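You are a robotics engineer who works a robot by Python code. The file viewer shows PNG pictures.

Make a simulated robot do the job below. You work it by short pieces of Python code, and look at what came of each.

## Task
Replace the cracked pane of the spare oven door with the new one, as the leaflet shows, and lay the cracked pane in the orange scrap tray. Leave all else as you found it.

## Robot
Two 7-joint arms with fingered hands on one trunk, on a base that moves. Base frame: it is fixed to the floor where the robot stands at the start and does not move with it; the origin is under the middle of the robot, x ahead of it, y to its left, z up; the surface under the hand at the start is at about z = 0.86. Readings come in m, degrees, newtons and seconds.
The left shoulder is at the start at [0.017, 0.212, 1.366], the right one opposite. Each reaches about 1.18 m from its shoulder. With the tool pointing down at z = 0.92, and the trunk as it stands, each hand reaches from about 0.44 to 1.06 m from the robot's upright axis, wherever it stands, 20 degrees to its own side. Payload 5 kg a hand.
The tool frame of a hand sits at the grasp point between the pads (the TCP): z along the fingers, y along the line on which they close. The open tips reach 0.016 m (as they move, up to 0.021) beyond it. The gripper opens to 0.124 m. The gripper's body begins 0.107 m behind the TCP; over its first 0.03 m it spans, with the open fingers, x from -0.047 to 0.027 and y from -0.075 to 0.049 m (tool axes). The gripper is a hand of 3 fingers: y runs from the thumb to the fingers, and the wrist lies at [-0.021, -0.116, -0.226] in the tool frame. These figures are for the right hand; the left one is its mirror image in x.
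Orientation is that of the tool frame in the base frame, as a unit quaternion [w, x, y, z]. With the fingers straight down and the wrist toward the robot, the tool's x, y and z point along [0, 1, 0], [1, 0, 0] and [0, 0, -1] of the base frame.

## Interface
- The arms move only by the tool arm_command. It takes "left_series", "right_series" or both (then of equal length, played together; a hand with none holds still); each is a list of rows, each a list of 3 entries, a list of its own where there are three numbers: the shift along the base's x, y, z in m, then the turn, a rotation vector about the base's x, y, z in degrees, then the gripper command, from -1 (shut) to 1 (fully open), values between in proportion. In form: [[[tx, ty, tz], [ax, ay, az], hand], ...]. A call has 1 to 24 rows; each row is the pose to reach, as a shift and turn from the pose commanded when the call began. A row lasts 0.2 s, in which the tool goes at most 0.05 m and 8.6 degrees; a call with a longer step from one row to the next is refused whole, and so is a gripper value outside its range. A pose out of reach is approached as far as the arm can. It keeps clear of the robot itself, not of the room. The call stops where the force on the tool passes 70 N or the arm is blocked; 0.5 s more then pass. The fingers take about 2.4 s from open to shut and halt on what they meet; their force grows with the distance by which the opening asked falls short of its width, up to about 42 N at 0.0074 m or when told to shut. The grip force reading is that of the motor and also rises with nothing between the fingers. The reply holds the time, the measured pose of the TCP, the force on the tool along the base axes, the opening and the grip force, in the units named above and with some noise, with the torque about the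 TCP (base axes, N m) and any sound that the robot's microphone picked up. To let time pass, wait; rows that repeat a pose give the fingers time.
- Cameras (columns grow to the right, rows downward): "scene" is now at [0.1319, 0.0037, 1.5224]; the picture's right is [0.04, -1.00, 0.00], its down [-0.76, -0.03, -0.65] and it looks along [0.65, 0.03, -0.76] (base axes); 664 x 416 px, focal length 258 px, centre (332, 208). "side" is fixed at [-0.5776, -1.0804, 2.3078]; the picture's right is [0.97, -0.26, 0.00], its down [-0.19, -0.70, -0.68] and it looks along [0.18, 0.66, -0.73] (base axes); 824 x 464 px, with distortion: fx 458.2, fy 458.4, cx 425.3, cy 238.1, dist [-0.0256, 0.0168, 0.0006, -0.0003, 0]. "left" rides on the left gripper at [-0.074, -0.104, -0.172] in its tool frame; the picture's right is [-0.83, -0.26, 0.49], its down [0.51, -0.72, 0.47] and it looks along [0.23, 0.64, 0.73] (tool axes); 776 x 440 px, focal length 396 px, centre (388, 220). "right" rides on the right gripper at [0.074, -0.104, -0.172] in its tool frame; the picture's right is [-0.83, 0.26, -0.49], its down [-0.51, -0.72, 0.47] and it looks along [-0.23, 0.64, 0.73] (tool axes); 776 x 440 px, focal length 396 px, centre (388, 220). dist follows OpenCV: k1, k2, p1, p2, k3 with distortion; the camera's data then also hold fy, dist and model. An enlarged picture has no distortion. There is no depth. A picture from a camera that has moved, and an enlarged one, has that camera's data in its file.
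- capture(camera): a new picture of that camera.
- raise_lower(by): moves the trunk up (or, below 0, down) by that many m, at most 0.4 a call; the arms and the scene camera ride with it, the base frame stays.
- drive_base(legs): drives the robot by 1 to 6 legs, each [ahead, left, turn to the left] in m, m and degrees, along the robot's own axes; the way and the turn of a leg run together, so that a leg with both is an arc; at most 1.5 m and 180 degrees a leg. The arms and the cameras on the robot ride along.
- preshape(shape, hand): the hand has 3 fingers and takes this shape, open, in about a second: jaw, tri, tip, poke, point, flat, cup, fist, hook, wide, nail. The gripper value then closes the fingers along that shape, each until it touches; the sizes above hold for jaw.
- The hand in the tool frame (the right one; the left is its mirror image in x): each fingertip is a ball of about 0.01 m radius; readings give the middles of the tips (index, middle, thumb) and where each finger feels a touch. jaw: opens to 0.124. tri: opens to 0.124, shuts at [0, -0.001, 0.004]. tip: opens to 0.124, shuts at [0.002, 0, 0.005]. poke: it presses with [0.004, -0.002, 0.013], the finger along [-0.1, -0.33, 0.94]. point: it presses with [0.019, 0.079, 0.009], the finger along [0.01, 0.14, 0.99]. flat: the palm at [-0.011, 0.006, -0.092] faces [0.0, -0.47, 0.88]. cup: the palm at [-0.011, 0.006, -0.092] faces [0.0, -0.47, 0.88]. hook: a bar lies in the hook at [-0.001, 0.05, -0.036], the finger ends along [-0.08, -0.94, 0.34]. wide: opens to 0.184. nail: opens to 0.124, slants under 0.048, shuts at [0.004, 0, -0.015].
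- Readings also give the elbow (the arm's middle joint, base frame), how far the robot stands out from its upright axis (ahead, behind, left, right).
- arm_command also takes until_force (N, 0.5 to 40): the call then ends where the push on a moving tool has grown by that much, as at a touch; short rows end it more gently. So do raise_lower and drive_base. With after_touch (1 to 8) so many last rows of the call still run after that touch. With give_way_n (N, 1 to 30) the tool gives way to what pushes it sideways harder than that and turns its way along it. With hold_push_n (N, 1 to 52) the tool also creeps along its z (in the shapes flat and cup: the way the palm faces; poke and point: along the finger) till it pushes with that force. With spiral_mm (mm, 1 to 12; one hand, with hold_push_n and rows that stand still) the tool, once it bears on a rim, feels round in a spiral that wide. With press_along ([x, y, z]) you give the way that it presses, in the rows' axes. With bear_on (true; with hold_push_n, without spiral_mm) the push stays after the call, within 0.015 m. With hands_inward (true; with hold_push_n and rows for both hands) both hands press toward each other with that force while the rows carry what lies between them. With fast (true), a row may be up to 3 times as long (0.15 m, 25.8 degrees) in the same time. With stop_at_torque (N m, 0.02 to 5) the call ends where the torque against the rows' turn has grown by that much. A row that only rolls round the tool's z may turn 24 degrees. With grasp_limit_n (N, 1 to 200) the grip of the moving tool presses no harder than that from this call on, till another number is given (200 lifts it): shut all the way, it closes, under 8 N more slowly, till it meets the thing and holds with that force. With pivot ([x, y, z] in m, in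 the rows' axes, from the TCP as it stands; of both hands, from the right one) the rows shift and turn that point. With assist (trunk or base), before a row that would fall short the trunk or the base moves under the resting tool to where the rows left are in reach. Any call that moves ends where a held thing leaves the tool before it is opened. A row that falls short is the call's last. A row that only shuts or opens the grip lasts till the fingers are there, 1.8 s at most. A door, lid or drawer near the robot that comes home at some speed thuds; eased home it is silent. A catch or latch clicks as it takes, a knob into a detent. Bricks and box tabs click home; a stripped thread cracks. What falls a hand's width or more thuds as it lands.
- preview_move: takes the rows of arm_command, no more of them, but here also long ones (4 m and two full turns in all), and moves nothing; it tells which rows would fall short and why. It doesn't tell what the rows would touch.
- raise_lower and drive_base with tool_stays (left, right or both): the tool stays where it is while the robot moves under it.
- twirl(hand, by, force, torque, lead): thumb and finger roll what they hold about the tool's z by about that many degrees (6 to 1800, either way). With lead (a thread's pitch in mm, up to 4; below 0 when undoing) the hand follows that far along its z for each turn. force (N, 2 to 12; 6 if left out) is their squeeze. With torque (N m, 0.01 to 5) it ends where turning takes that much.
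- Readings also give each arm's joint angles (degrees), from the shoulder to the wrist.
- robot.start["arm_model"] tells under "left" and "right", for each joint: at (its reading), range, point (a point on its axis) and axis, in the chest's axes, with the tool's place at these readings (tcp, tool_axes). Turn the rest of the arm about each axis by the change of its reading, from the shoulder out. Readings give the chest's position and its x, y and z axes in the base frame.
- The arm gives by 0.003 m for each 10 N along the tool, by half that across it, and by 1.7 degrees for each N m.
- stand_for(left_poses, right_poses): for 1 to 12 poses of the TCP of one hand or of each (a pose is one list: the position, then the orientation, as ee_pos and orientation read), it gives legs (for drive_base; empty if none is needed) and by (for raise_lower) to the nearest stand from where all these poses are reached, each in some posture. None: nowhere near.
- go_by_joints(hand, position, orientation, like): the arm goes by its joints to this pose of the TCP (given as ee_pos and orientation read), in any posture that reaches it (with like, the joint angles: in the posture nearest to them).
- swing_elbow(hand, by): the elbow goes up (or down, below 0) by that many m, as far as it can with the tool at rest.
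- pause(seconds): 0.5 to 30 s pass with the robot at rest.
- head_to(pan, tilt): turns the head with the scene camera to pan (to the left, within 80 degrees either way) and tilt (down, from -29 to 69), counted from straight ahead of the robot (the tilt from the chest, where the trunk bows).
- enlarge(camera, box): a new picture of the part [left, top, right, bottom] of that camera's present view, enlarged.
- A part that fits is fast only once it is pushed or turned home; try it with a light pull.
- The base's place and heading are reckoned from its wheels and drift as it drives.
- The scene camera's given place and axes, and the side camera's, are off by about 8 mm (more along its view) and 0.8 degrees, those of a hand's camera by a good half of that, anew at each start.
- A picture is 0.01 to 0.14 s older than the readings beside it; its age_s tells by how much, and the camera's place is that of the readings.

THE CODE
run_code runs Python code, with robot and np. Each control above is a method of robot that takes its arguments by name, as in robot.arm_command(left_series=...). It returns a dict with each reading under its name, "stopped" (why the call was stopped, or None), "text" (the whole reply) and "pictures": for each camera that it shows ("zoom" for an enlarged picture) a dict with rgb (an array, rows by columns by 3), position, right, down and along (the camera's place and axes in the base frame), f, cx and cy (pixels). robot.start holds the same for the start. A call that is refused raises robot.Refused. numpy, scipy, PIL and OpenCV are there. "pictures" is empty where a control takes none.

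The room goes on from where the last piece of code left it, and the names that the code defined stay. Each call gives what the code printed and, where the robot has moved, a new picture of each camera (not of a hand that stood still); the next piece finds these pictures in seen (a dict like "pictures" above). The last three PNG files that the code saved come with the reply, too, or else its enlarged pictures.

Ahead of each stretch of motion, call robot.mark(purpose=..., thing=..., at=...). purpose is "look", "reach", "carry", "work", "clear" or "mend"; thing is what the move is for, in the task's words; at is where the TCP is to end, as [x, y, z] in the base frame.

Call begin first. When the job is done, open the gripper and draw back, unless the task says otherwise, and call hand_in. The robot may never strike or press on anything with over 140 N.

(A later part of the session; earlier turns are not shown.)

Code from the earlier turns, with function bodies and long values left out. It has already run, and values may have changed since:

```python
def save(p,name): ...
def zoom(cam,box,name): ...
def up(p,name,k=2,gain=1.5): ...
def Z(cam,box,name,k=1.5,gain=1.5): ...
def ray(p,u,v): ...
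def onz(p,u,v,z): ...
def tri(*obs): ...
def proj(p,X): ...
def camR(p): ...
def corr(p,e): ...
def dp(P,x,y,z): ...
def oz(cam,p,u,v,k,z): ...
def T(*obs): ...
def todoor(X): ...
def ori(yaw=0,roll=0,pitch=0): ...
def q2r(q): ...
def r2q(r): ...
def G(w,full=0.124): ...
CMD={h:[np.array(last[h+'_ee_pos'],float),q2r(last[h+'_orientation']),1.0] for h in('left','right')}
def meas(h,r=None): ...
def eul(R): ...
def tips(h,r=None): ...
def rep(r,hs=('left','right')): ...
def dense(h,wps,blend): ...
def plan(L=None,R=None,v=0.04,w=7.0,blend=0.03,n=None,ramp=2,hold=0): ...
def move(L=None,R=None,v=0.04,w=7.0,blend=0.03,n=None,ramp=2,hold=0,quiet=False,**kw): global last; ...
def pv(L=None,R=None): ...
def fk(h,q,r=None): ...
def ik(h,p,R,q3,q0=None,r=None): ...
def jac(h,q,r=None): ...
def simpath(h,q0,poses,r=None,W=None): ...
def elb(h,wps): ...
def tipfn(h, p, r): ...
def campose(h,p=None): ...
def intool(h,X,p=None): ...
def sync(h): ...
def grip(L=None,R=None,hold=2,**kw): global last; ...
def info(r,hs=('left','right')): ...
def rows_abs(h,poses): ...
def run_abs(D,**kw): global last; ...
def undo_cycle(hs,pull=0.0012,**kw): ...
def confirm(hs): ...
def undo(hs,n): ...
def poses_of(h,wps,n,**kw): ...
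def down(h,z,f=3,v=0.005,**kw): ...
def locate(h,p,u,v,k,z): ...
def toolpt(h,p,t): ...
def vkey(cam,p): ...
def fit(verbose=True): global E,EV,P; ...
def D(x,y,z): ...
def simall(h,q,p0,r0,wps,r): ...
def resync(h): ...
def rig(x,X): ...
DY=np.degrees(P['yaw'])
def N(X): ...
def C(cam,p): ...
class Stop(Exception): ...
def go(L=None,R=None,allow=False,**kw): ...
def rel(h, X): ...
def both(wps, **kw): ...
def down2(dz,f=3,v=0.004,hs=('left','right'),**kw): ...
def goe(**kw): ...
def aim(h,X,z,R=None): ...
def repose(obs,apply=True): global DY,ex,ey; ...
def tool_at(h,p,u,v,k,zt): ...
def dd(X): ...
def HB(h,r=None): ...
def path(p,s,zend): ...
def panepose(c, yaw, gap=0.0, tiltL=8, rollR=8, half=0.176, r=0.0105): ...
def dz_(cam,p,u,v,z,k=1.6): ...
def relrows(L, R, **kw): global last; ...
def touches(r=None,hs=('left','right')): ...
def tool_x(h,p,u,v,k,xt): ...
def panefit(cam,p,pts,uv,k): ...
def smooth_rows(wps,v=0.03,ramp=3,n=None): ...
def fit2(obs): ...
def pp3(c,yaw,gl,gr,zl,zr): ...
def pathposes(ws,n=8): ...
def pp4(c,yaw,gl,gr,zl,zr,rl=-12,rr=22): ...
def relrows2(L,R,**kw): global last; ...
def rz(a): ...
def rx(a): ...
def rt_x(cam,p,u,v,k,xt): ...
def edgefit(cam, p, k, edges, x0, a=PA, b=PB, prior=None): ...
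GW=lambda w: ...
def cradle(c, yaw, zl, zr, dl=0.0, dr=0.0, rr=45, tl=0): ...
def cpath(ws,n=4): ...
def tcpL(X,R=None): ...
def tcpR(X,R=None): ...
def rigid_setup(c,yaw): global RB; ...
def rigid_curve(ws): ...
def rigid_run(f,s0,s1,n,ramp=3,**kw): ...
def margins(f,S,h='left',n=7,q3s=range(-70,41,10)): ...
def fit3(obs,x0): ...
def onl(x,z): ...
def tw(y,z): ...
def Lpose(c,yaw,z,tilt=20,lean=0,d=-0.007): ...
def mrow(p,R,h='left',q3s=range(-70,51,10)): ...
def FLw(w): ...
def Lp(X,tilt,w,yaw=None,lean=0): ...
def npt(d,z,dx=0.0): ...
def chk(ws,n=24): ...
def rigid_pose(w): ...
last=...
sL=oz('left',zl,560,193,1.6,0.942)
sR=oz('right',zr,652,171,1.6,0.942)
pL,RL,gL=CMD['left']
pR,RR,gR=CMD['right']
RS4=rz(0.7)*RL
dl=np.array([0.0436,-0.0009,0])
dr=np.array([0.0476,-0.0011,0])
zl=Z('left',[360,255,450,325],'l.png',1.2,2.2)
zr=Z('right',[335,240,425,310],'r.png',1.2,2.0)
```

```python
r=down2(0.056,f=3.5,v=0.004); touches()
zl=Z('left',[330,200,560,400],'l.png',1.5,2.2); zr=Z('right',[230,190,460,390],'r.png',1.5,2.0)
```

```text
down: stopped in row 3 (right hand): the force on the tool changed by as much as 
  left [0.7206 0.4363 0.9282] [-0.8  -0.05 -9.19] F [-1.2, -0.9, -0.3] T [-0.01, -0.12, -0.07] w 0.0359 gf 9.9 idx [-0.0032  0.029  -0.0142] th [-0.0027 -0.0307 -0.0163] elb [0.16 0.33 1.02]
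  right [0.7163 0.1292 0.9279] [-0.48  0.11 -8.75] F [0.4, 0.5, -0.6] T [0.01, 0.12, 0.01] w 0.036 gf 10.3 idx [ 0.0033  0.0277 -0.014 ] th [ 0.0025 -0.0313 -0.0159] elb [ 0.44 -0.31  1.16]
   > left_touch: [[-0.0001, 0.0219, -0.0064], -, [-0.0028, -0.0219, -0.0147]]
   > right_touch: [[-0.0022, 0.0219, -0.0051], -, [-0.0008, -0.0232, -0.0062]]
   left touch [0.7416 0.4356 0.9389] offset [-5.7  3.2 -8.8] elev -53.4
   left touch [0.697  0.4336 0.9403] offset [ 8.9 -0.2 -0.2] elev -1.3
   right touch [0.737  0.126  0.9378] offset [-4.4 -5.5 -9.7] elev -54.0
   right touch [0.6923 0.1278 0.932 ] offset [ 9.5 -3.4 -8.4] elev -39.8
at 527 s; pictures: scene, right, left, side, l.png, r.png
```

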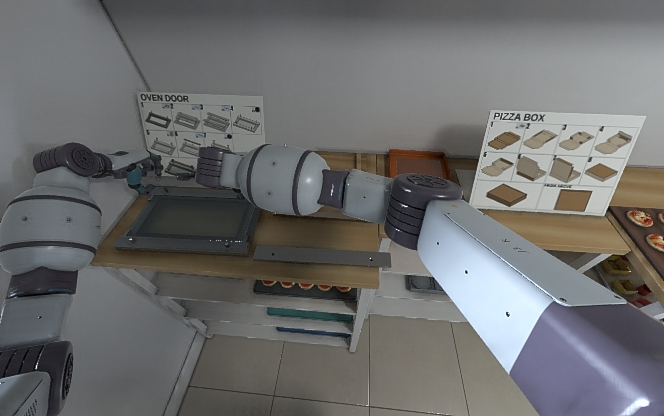

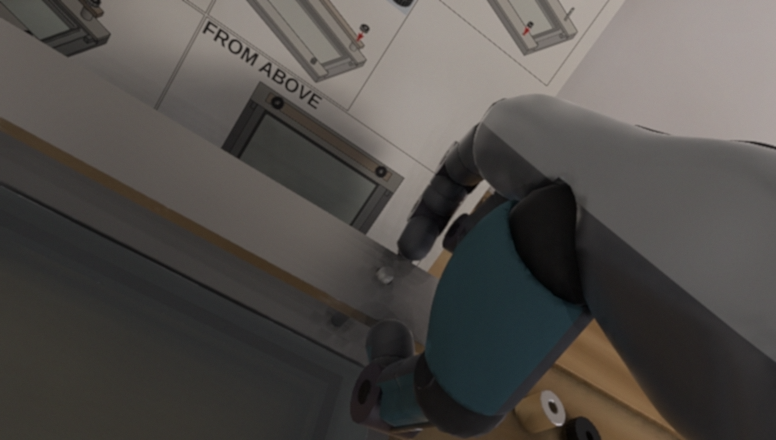

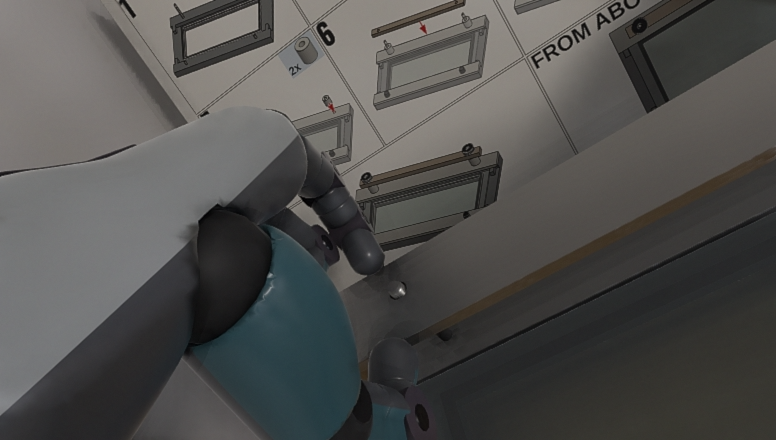

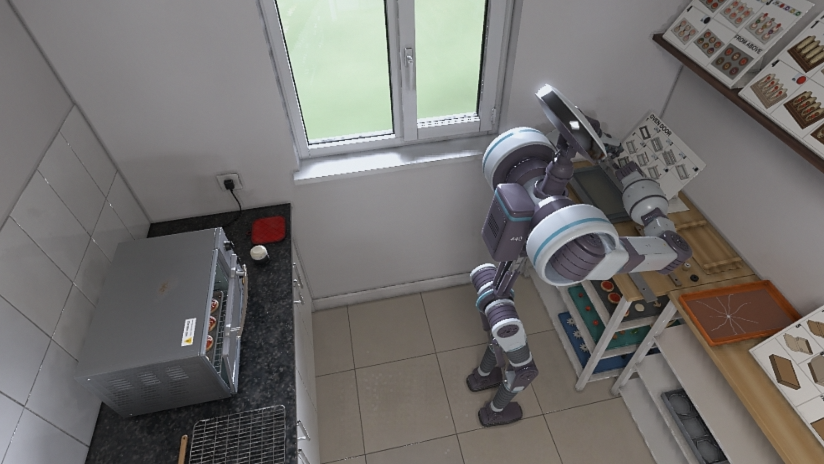

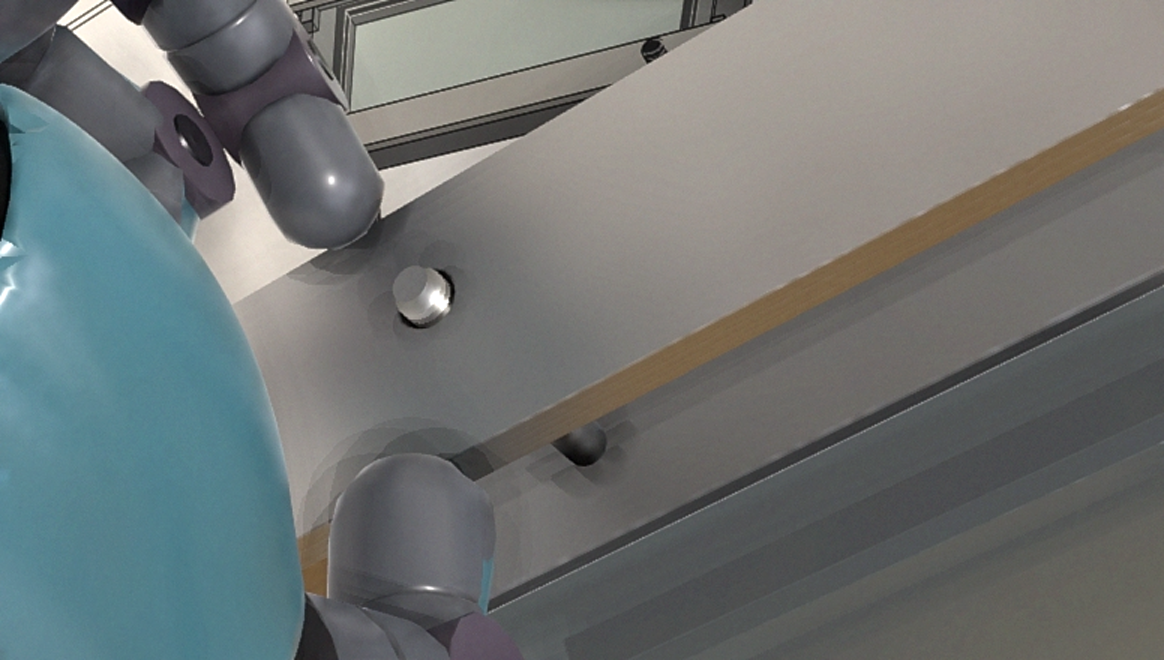

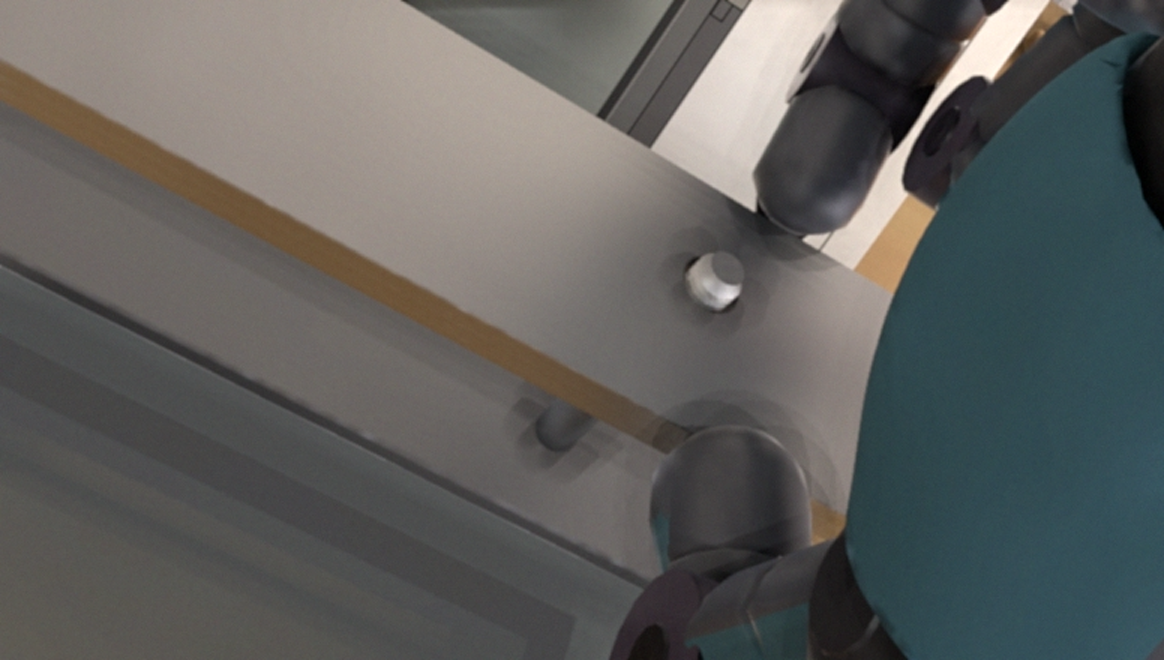

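```python
r=down2(CMD['left'][0][2]-0.8835,f=7,v=0.004); touches()
zl=Z('left',[330,200,560,400],'l.png',1.5,2.2); zr=Z('right',[230,190,460,390],'r.png',1.5,2.0)
```

```text
down: stopped in row 3 (left hand): the force on the tool changed by as much as w
  left [0.7217 0.4358 0.9248] [-0.79 -0.28 -9.15] F [0.5, 0.9, -0.4] T [-0.03, -0.01, -0.03] w 0.0363 gf 9.9 idx [-0.0032  0.029  -0.0142] th [-0.0027 -0.0307 -0.0163] elb [0.16 0.33 1.02]
  right [0.7166 0.1279 0.9232] [-0.36 -0.02 -9.  ] F [0.3, 0.3, -1.5] T [-0.02, -0.01, 0.04] w 0.0362 gf 10.2 idx [ 0.0033  0.0277 -0.014 ] th [ 0.0025 -0.0313 -0.0159] elb [ 0.44 -0.31  1.16]
   > left_touch: [[0.001, 0.0208, -0.0071], -, [-0.0025, -0.0227, -0.0145]]
   > right_touch: [[-0.0016, 0.0216, -0.0048], -, [0.0, -0.0237, -0.007]]
   left touch [0.7393 0.4366 0.9363] offset [-7.   4.3 -8.3] elev -45.5
   left touch [0.6951 0.4337 0.9369] offset [ 8.2  0.1 -0.5] elev -3.8
   right touch [0.7365 0.1274 0.9316] offset [ -4.7  -4.9 -10. ] elev -56.1
   right touch [0.6914 0.1294 0.9268] offset [ 8.9 -2.6 -7.6] elev -39.6
at 529 s; pictures: scene, right, side, l.png, r.png
```

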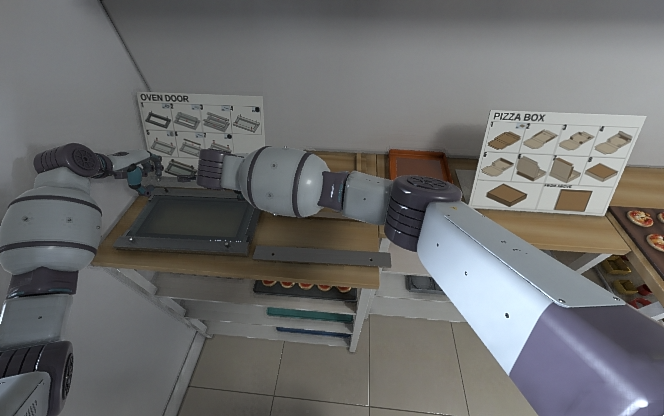

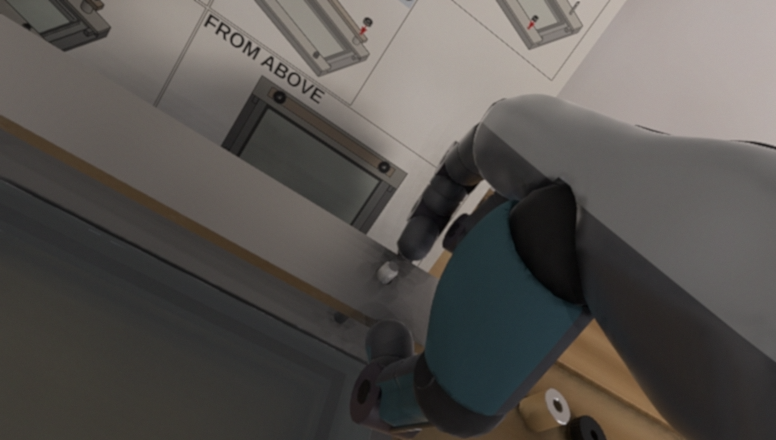

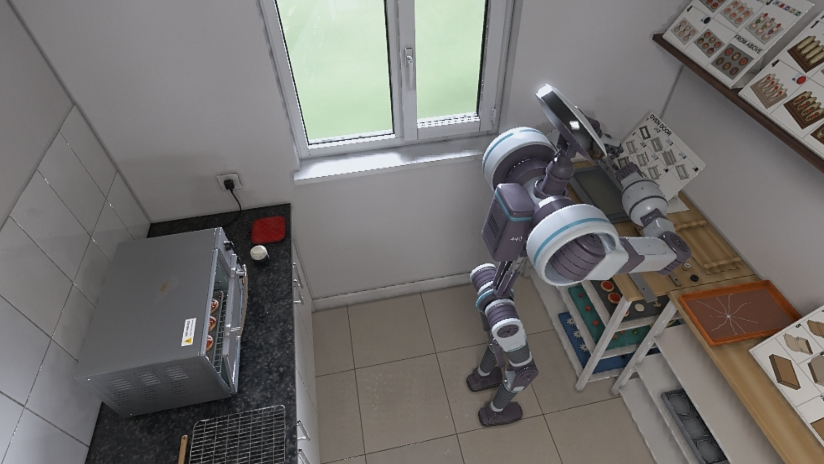

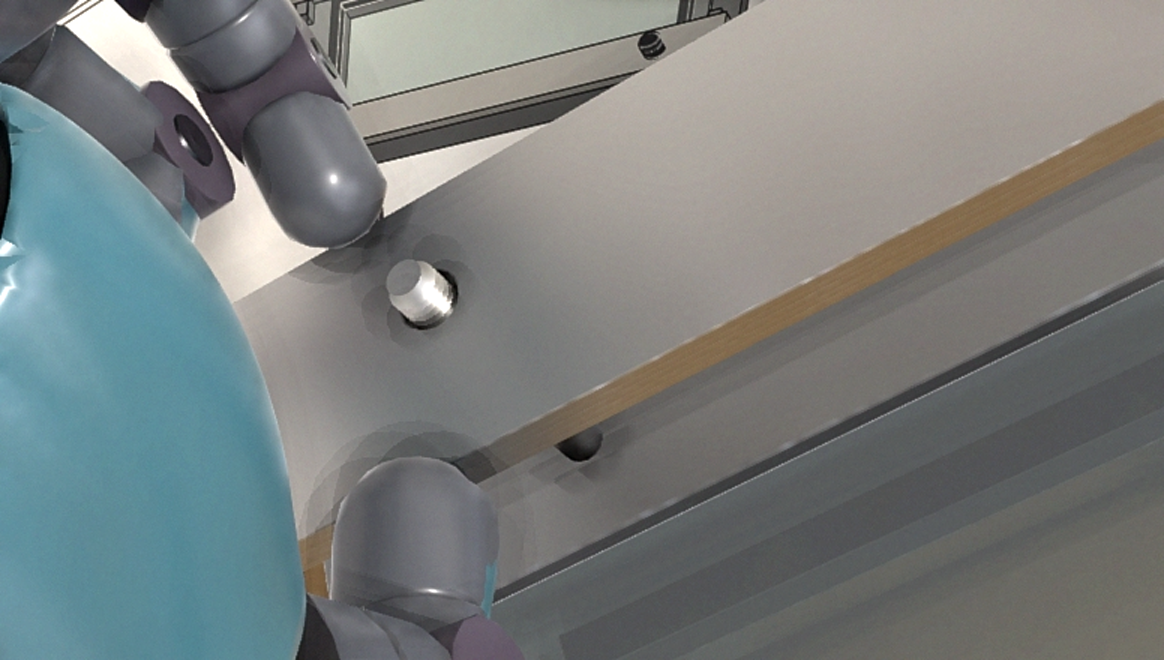

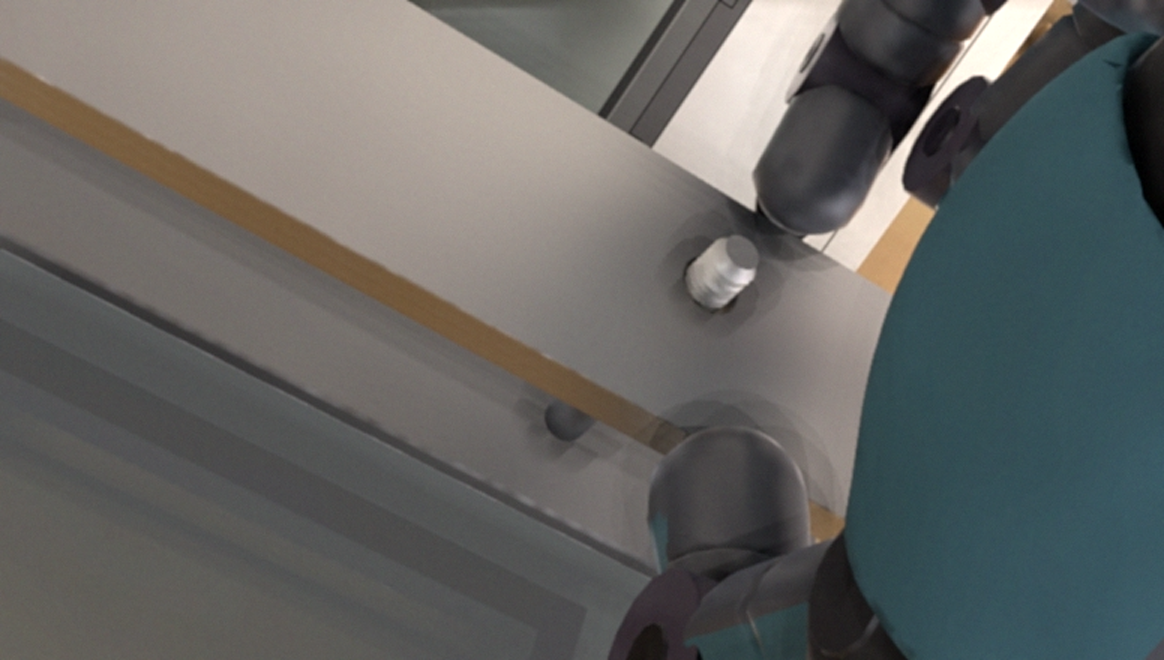

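```python
pL,RL,gL=CMD['left']; pR,RR,gR=CMD['right']; print(pL,pR)
dl=np.array([0.0005,0.0007,0]); dr=np.array([-0.0003,0.0007,0])
zs_=[0.0003,-0.001,-0.0025,-0.004,-0.0055,-0.007,-0.009,-0.012,-0.016,-0.020,-0.024,-0.028,-0.032,-0.036,-0.039]
r=run_abs({'left':[(pL+dl+[0,0,z],RL,gL) for z in zs_],'right':[(pR+dr+[0,0,z],RR,gR) for z in zs_]},until_force=7)
if r['stopped']:
    for h,p,Rr in (('left',pL+dl,RL),('right',pR+dr,RR)): CMD[h][0]=np.r_[p[:2],campose(h)[0][2]]; CMD[h][1]=Rr
info(r); touches()
zl=Z('left',[330,200,560,400],'l.png',1.5,2.2); zr=Z('right',[230,190,460,390],'r.png',1.5,2.0)
```

```text
[0.72   0.4357 0.9254] [0.7172 0.128  0.9234]
  left [0.7218 0.4363 0.8872] [-0.83 -0.08 -9.12] F [3.7, -0.2, 0.6] T [-0.04, -0.05, -0.03] w 0.0361 gf 10.2 idx [-0.0032  0.029  -0.0142] th [-0.0036 -0.0315 -0.0147] elb [0.16 0.32 1.01]
  right [0.7162 0.1287 0.885 ] [-0.22 -0.   -8.8 ] F [0.0, -0.3, -0.4] T [0.02, 0.05, 0.05] w 0.036 gf 10.6 idx [ 0.004   0.0263 -0.0144] th [ 0.0029 -0.0318 -0.0155] elb [ 0.43 -0.31  1.14]
   > left_touch: [[0.0008, 0.0207, -0.006], -, [-0.0031, -0.0227, -0.0127]]
   > right_touch: [[-0.002, 0.0213, -0.0072], -, [0.0005, -0.0242, -0.0076]]
   left touch [0.7415 0.4369 0.8983] offset [-6.9  4.1 -9.4] elev -49.7
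   left touch [0.6976 0.4337 0.8981] offset [ 9.   0.4 -0.6] elev -3.8
   right touch [0.7372 0.1276 0.896 ] offset [-3.9 -6.  -7.9] elev -47.9
   right touch [0.6922 0.1303 0.8894] offset [ 8.7 -2.5 -6.6] elev -36.3
at 532 s; pictures: scene, right, left, side, l.png, r.png
```

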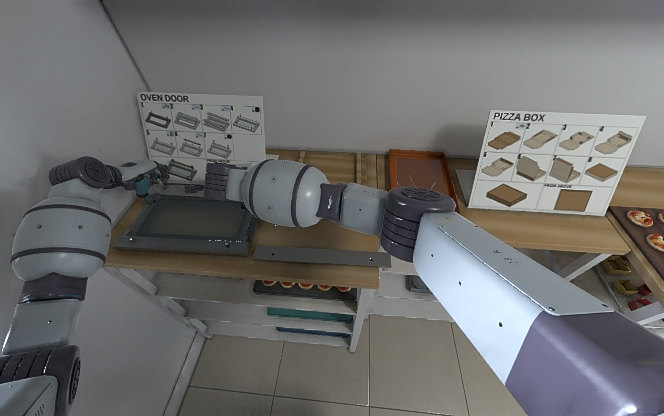

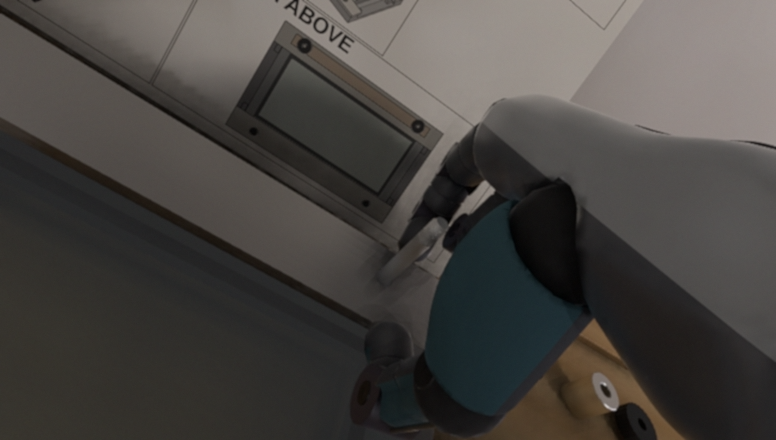

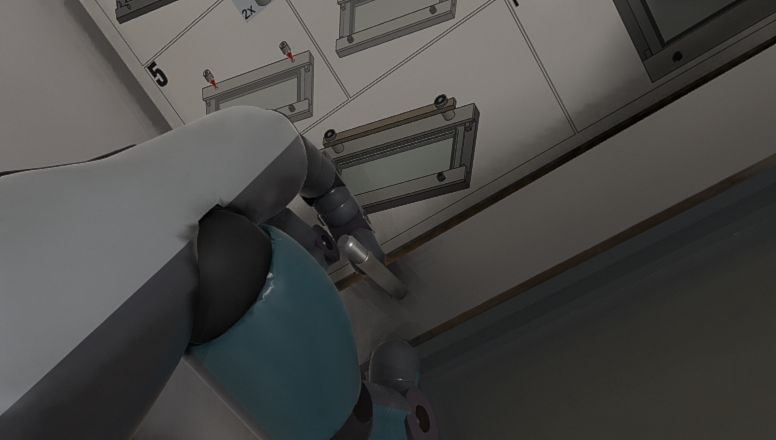

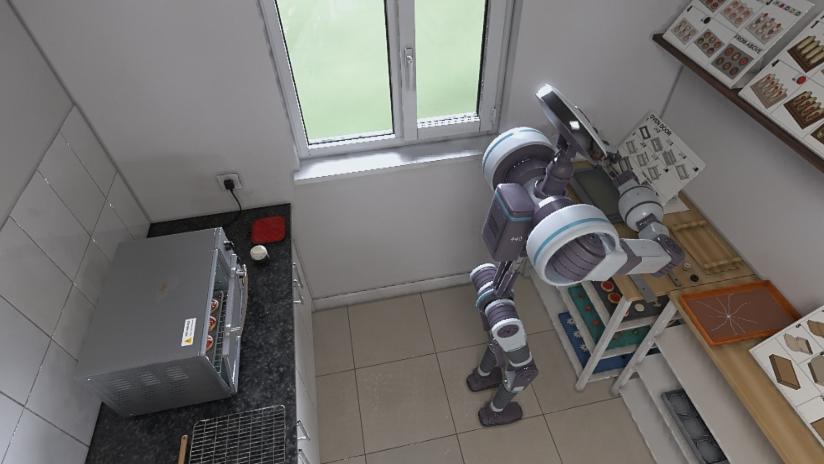

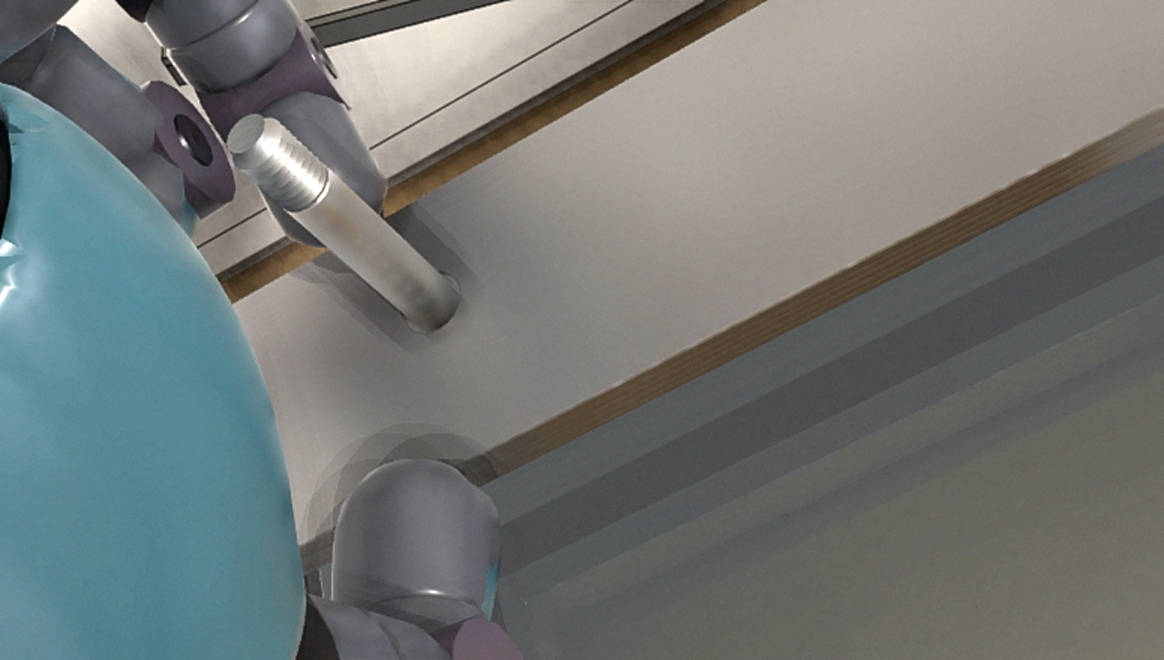

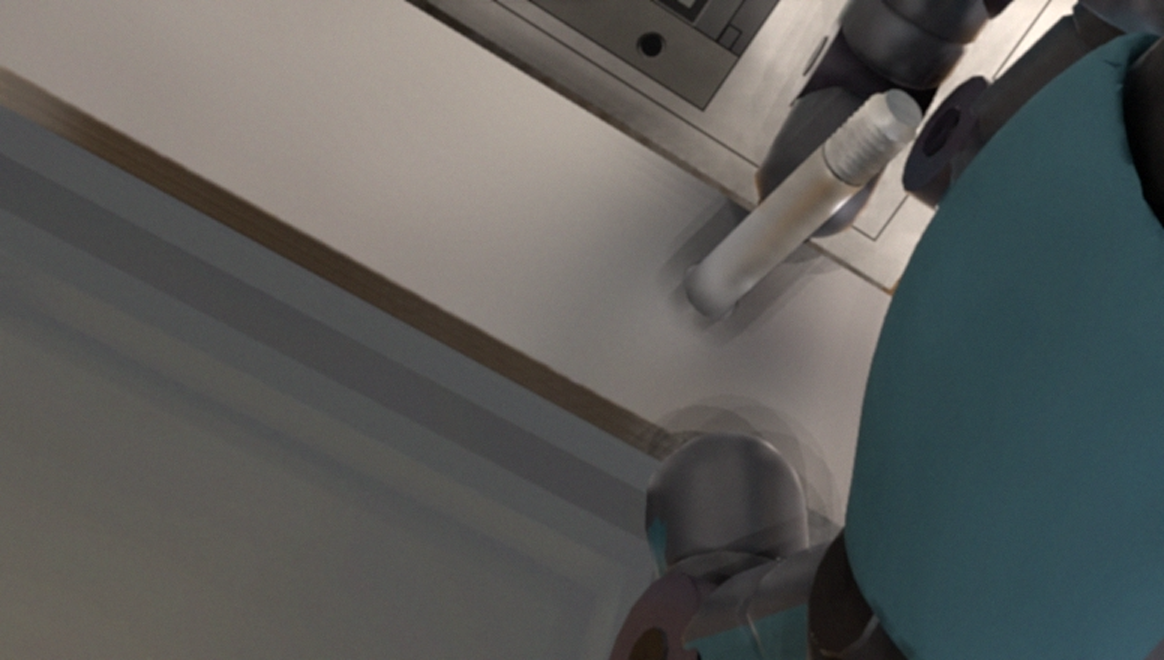

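```python
pL,RL,gL=CMD['left']; pR,RR,gR=CMD['right']; RS5=ori(DY+0.7,0,-4)
r=run_abs({'left':[(pL+[0.0002*i,0,-0.0012*i],ori(DY+0.7,0,-9+1.25*i),gL) for i in range(1,5)],'right':[(pR+[-0.0002*i,0,-0.0009*i],ori(DY+0.7,0,-9+1.25*i),gR) for i in range(1,5)]}); info(r); touches()
pL,RL,gL=CMD['left']; pR,RR,gR=CMD['right']
robot.mark(purpose='clear',thing='back strip',at=(pL+[0,0,0.03]).tolist())
seq=[(0,0.036),(0,0.042),(0,0.047),(0.003,0.05),(0.009,0.05),(0.018,0.05)]
r=run_abs({h:[(p+[0,0,z],Rr,G(w)) for z,w in seq] for h,p,Rr in (('left',pL,RL),('right',pR,RR))}); info(r); touches()
zl=Z('left',[330,200,560,400],'l.png',1.5,2.2); zr=Z('right',[230,190,460,390],'r.png',1.5,2.0)
```

```text
left [0.7226 0.4361 0.8817] [-0.47 -0.23 -4.41] F [0.0, 1.0, -1.1] T [-0.04, -0.11, -0.05] w 0.0359 gf 10.3 idx [-0.0042  0.0266 -0.0147] th [-0.0036 -0.0315 -0.0147] elb [0.17 0.32 1.03]
  right [0.7169 0.1297 0.8819] [-0.51  0.22 -3.86] F [0.0, -1.1, 5.0] T [0.01, 0.1, 0.04] w 0.0366 gf 10.4 idx [ 0.004   0.0272 -0.0148] th [ 0.0029 -0.0318 -0.0155] elb [ 0.43 -0.3   1.15]
   > left_touch: [[0.0006, 0.0213, -0.0063], -, [-0.0025, -0.0242, -0.0123]]
   > right_touch: [[-0.0021, 0.0212, -0.0073], -, [0.0, -0.0239, -0.0076]]
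   left touch [0.7411 0.4379 0.892 ] offset [-4.6  4.8 -8.8] elev -52.8
   left touch [0.6952 0.4351 0.8945] offset [ 7.5  1.  -1.8] elev -13.7
   right touch [0.737  0.1271 0.892 ] offset [-5.5 -6.  -7.9] elev -43.9
   right touch [0.692  0.1296 0.8893] offset [ 8.4 -3.  -7.3] elev -39.5
  left [0.7211 0.4361 0.9002] [-0.43 -0.12 -4.21] F [-0.1, -0.3, 0.0] T [-0.04, -0.01, 0.0] w 0.0498 gf 0.0 idx [-0.0032  0.0356 -0.0133] th [-0.0028 -0.0362 -0.0151] elb [0.18 0.33 1.03]
  right [0.7161 0.1287 0.8987] [-0.56  0.07 -3.97] F [-0.9, 0.2, 0.3] T [0.0, -0.03, -0.02] w 0.0495 gf 0.0 idx [ 0.0027  0.0353 -0.0132] th [ 0.0025 -0.0355 -0.0156] elb [ 0.44 -0.31  1.16]
at 536 s; pictures: scene, right, left, side, l.png, r.png
```

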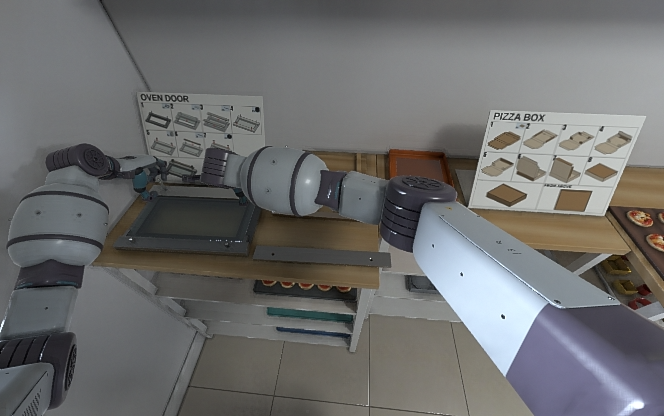

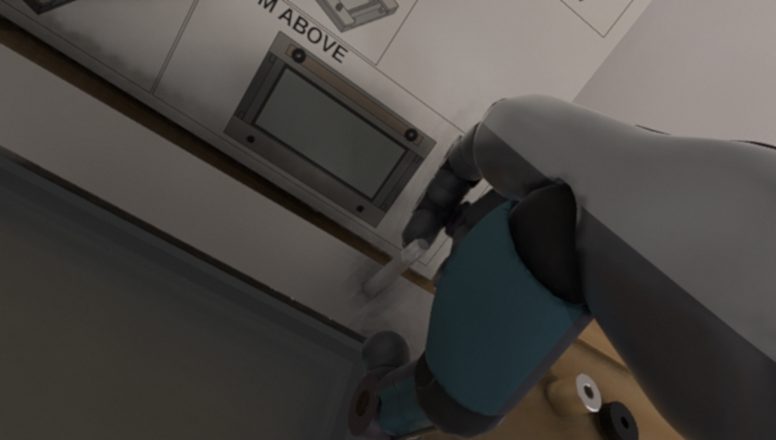

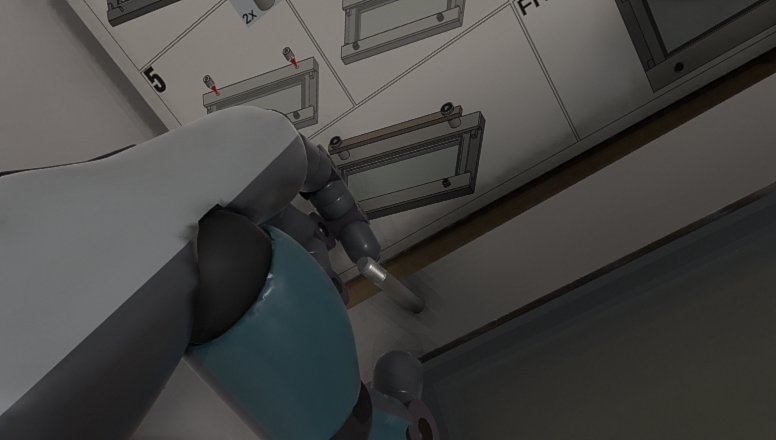

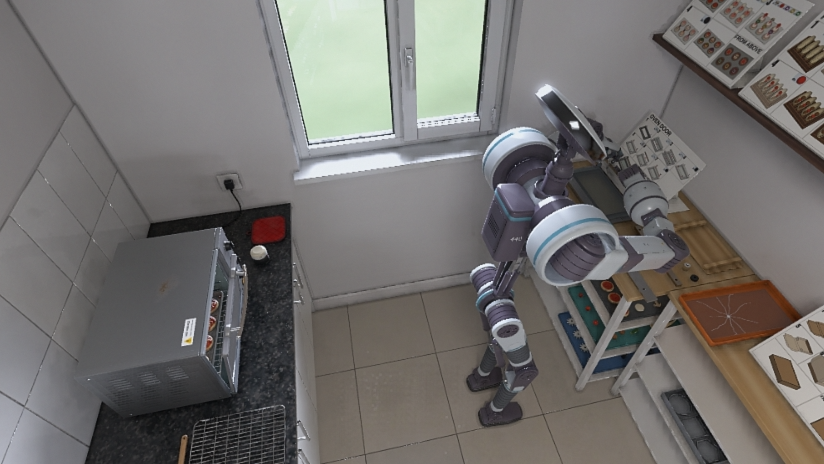

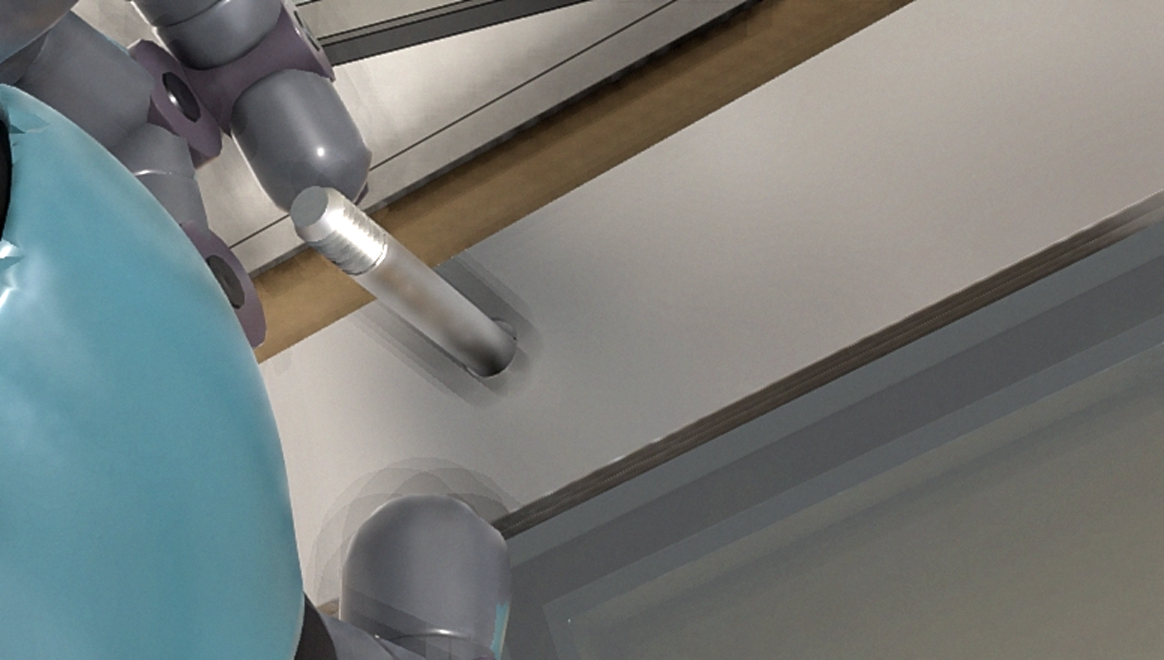

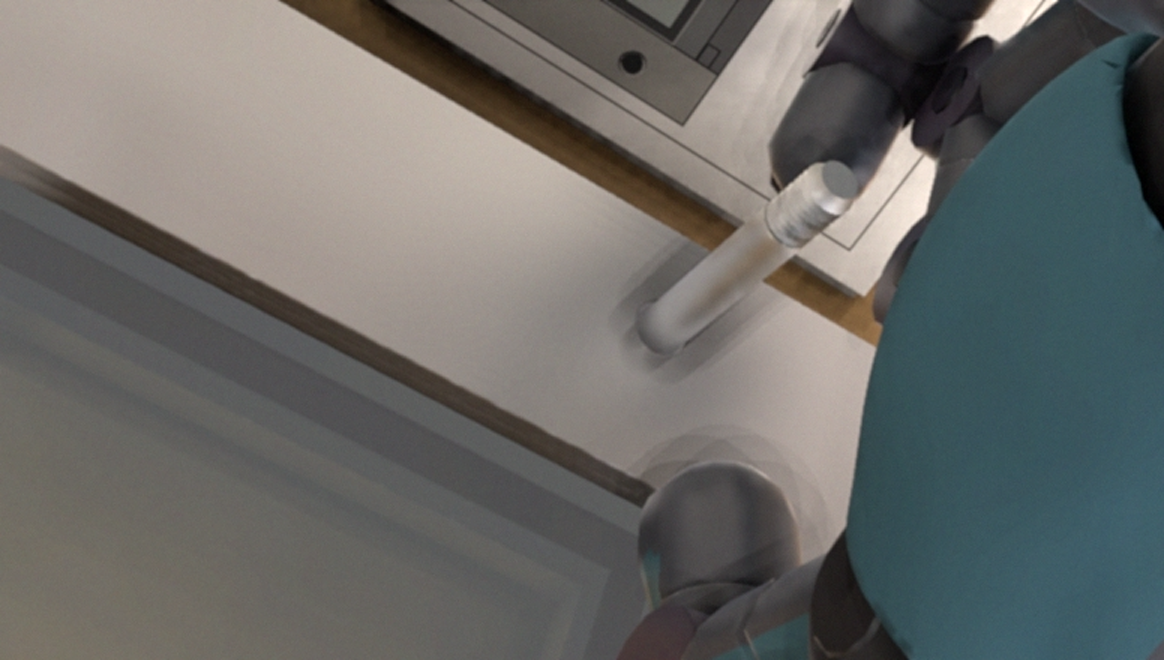

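```python
pL,RL,gL=CMD['left']; pR,RR,gR=CMD['right']
tl=np.array([0.5112,0.0315,0.882]); tr=np.array([0.5045,-0.2745,0.882]); RS2=ori(DY,0,-3)
Lw=[(np.r_[pL[:2],0.952],RL,gL),(np.array([0.66,0.33,0.96]),RS2,gL),(tl+[0.012,0.02,0.04],RS2,gL),(tl,RS2,gL)]
Rw=[(np.r_[pR[:2],0.952],RR,gR),(np.array([0.655,0.023,0.96]),RS2,gR),(tr+[0.012,0.02,0.04],RS2,gR),(tr,RS2,gR)]
robot.mark(purpose='reach',thing='front strip',at=tl.tolist())
r=goe(L=Lw,R=Rw,v=[0.025,0.04,0.04,0.018],blend=0.012); print(last['stands out'])
zl=Z('left',[330,220,500,400],'l.png',1.6,2.0); zr=Z('right',[290,210,460,390],'r.png',1.6,1.8)
for h in ('left','right'): print(h,CMD[h][0],meas(h)[0],campose(h)[0])
```

```text
left [0.5118 0.0315 0.8815] [-1.58 -0.03 -3.21] F [-0.1, -0.1, -0.6] T [-0.02, -0.01, -0.03] w 0.0498 gf 0.0 idx [-0.0032  0.0356 -0.0133] th [-0.0028 -0.0362 -0.0151] elb [0.01 0.19 0.92]
  right [ 0.5039 -0.2747  0.882 ] [-0.94  0.17 -2.92] F [-0.2, -0.1, -0.5] T [0.01, 0.02, 0.01] w 0.0495 gf 0.0 idx [ 0.0027  0.0353 -0.0132] th [ 0.0025 -0.0355 -0.0156] elb [ 0.3  -0.73  1.17]
[0.59, 0.26, 0.454, 0.619]
left [0.5112 0.0315 0.882 ] [0.5111 0.0305 0.8837] [0.5118 0.0315 0.8815]
right [ 0.5045 -0.2745  0.882 ] [ 0.5043 -0.2728  0.8835] [ 0.5039 -0.2747  0.882 ]
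at 540 s; pictures: scene, right, left, side, l.png, r.png
```

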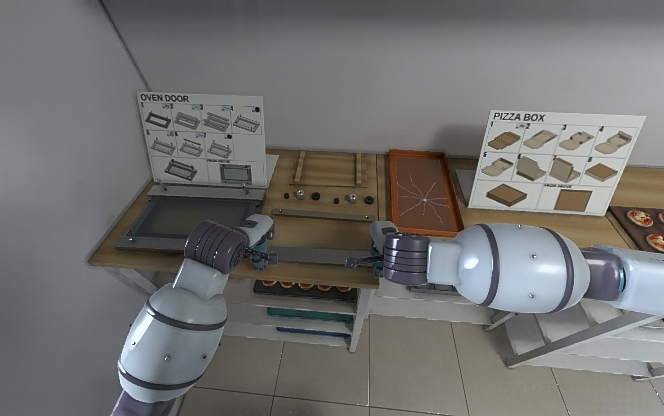

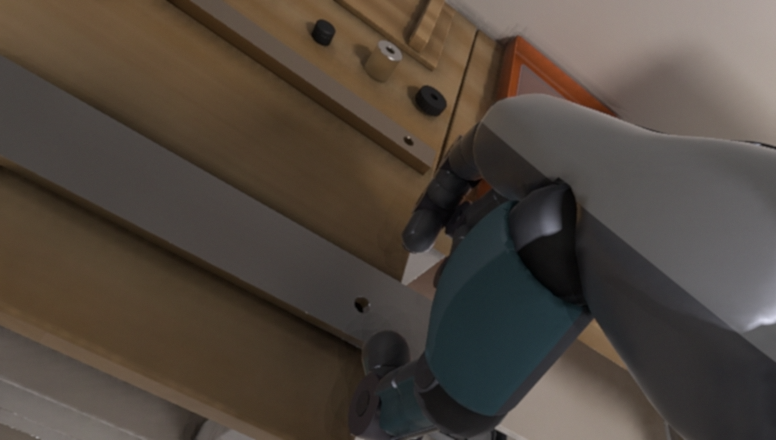

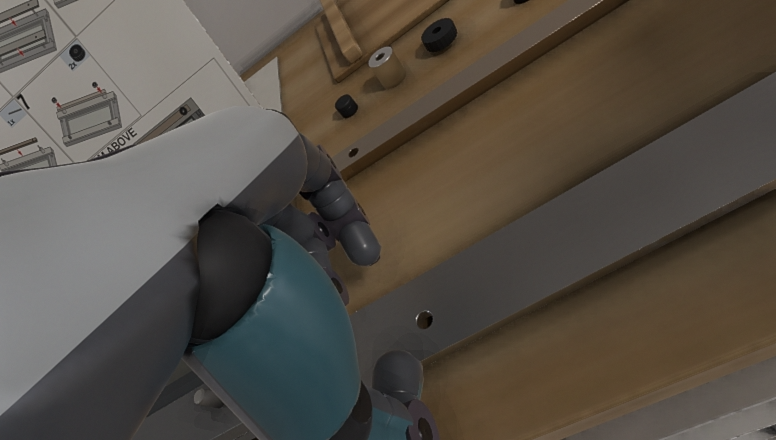

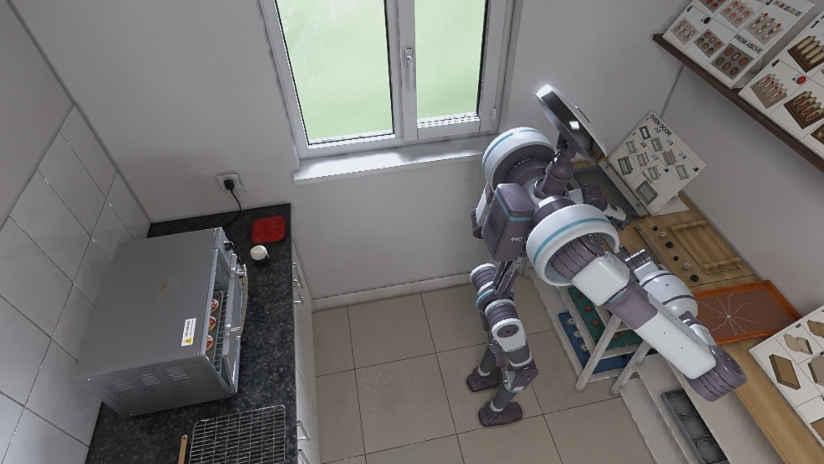

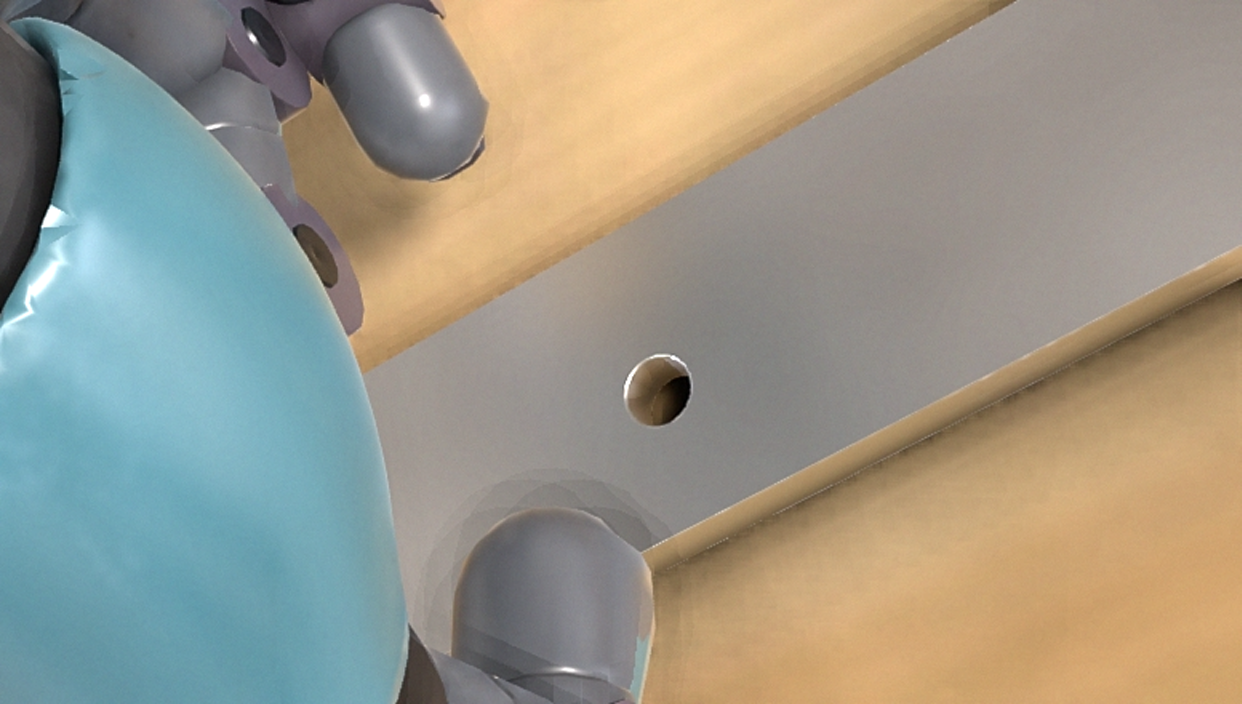

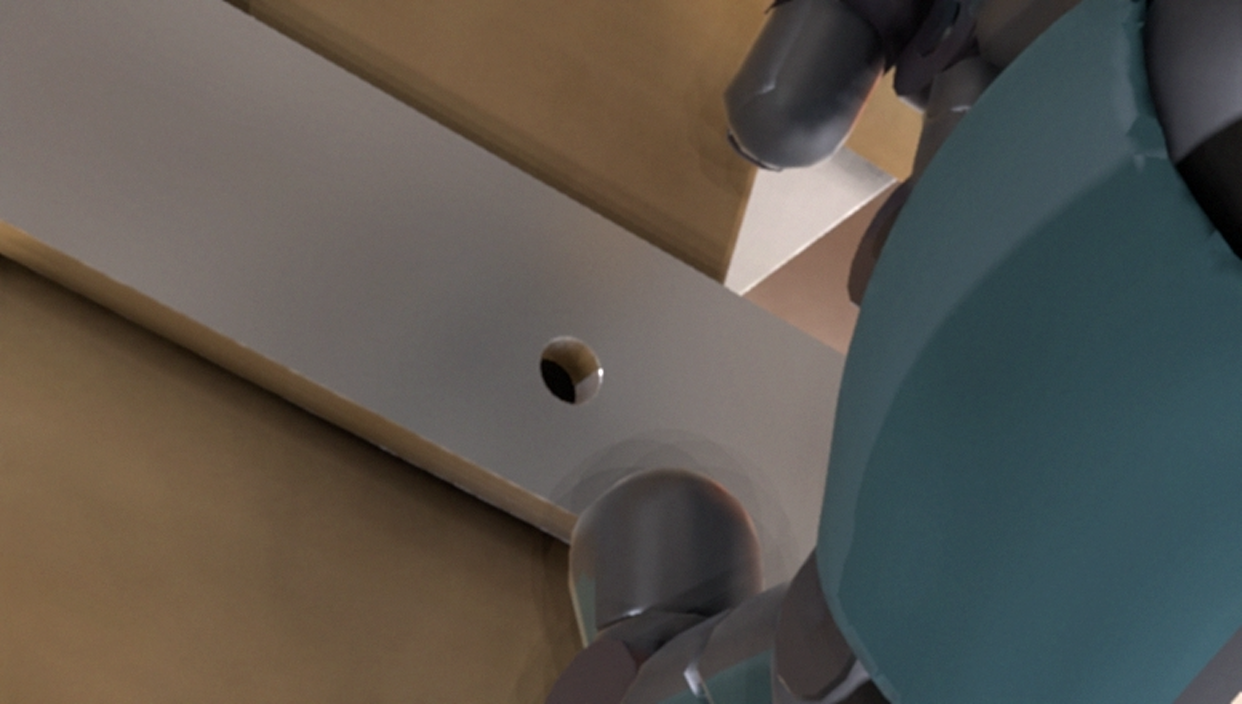

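```python
z=0.867
eL=[oz('left',zl,u,v,1.6,z) for u,v in [(365,375),(1017,0),(642,551),(1240,245),(658,390)]]
eR=[oz('right',zr,u,v,1.6,z) for u,v in [(843,354),(226,0),(575,515),(0,220),(572,370)]]
print(eL);print(eR); print('table end',oz('right',zr,724,283,1.6,0.86),oz('right',zr,756,172,1.6,0.86))
def xat(a,b,y): return a[0]+(b[0]-a[0])*(y-a[1])/(b[1]-a[1])
yl=eL[4][1]+0.0135; yr=eR[4][1]-0.0135
xl=(xat(eL[0],eL[1],yl)+xat(eL[2],eL[3],yl))/2; xr=(xat(eR[0],eR[1],yr)+xat(eR[2],eR[3],yr))/2
print(xl,yl,xr,yr, xat(eL[0],eL[1],yl)-xat(eL[2],eL[3],yl), xat(eR[0],eR[1],yr)-xat(eR[2],eR[3],yr), np.linalg.norm(eL[4]-eR[4]))
```

```text
[array([0.5342, 0.0606, 0.867 ]), array([ 0.5325, -0.0489,  0.867 ]), array([0.4894, 0.0276, 0.867 ]), array([ 0.4878, -0.0535,  0.867 ]), array([0.508 , 0.0181, 0.867 ])]
[array([ 0.5256, -0.3054,  0.867 ]), array([ 0.5281, -0.1981,  0.867 ]), array([ 0.4818, -0.2699,  0.867 ]), array([ 0.4833, -0.1888,  0.867 ]), array([ 0.5009, -0.2635,  0.867 ])]
table end [ 0.5318 -0.286   0.86  ] [ 0.5554 -0.2869  0.86  ]
0.5116143433046748 0.0316 0.5039651884100607 -0.277 0.04427085676964565 0.044593015537753744 0.28168949217178835
at 540 s; pictures: none, as the robot has not moved
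```

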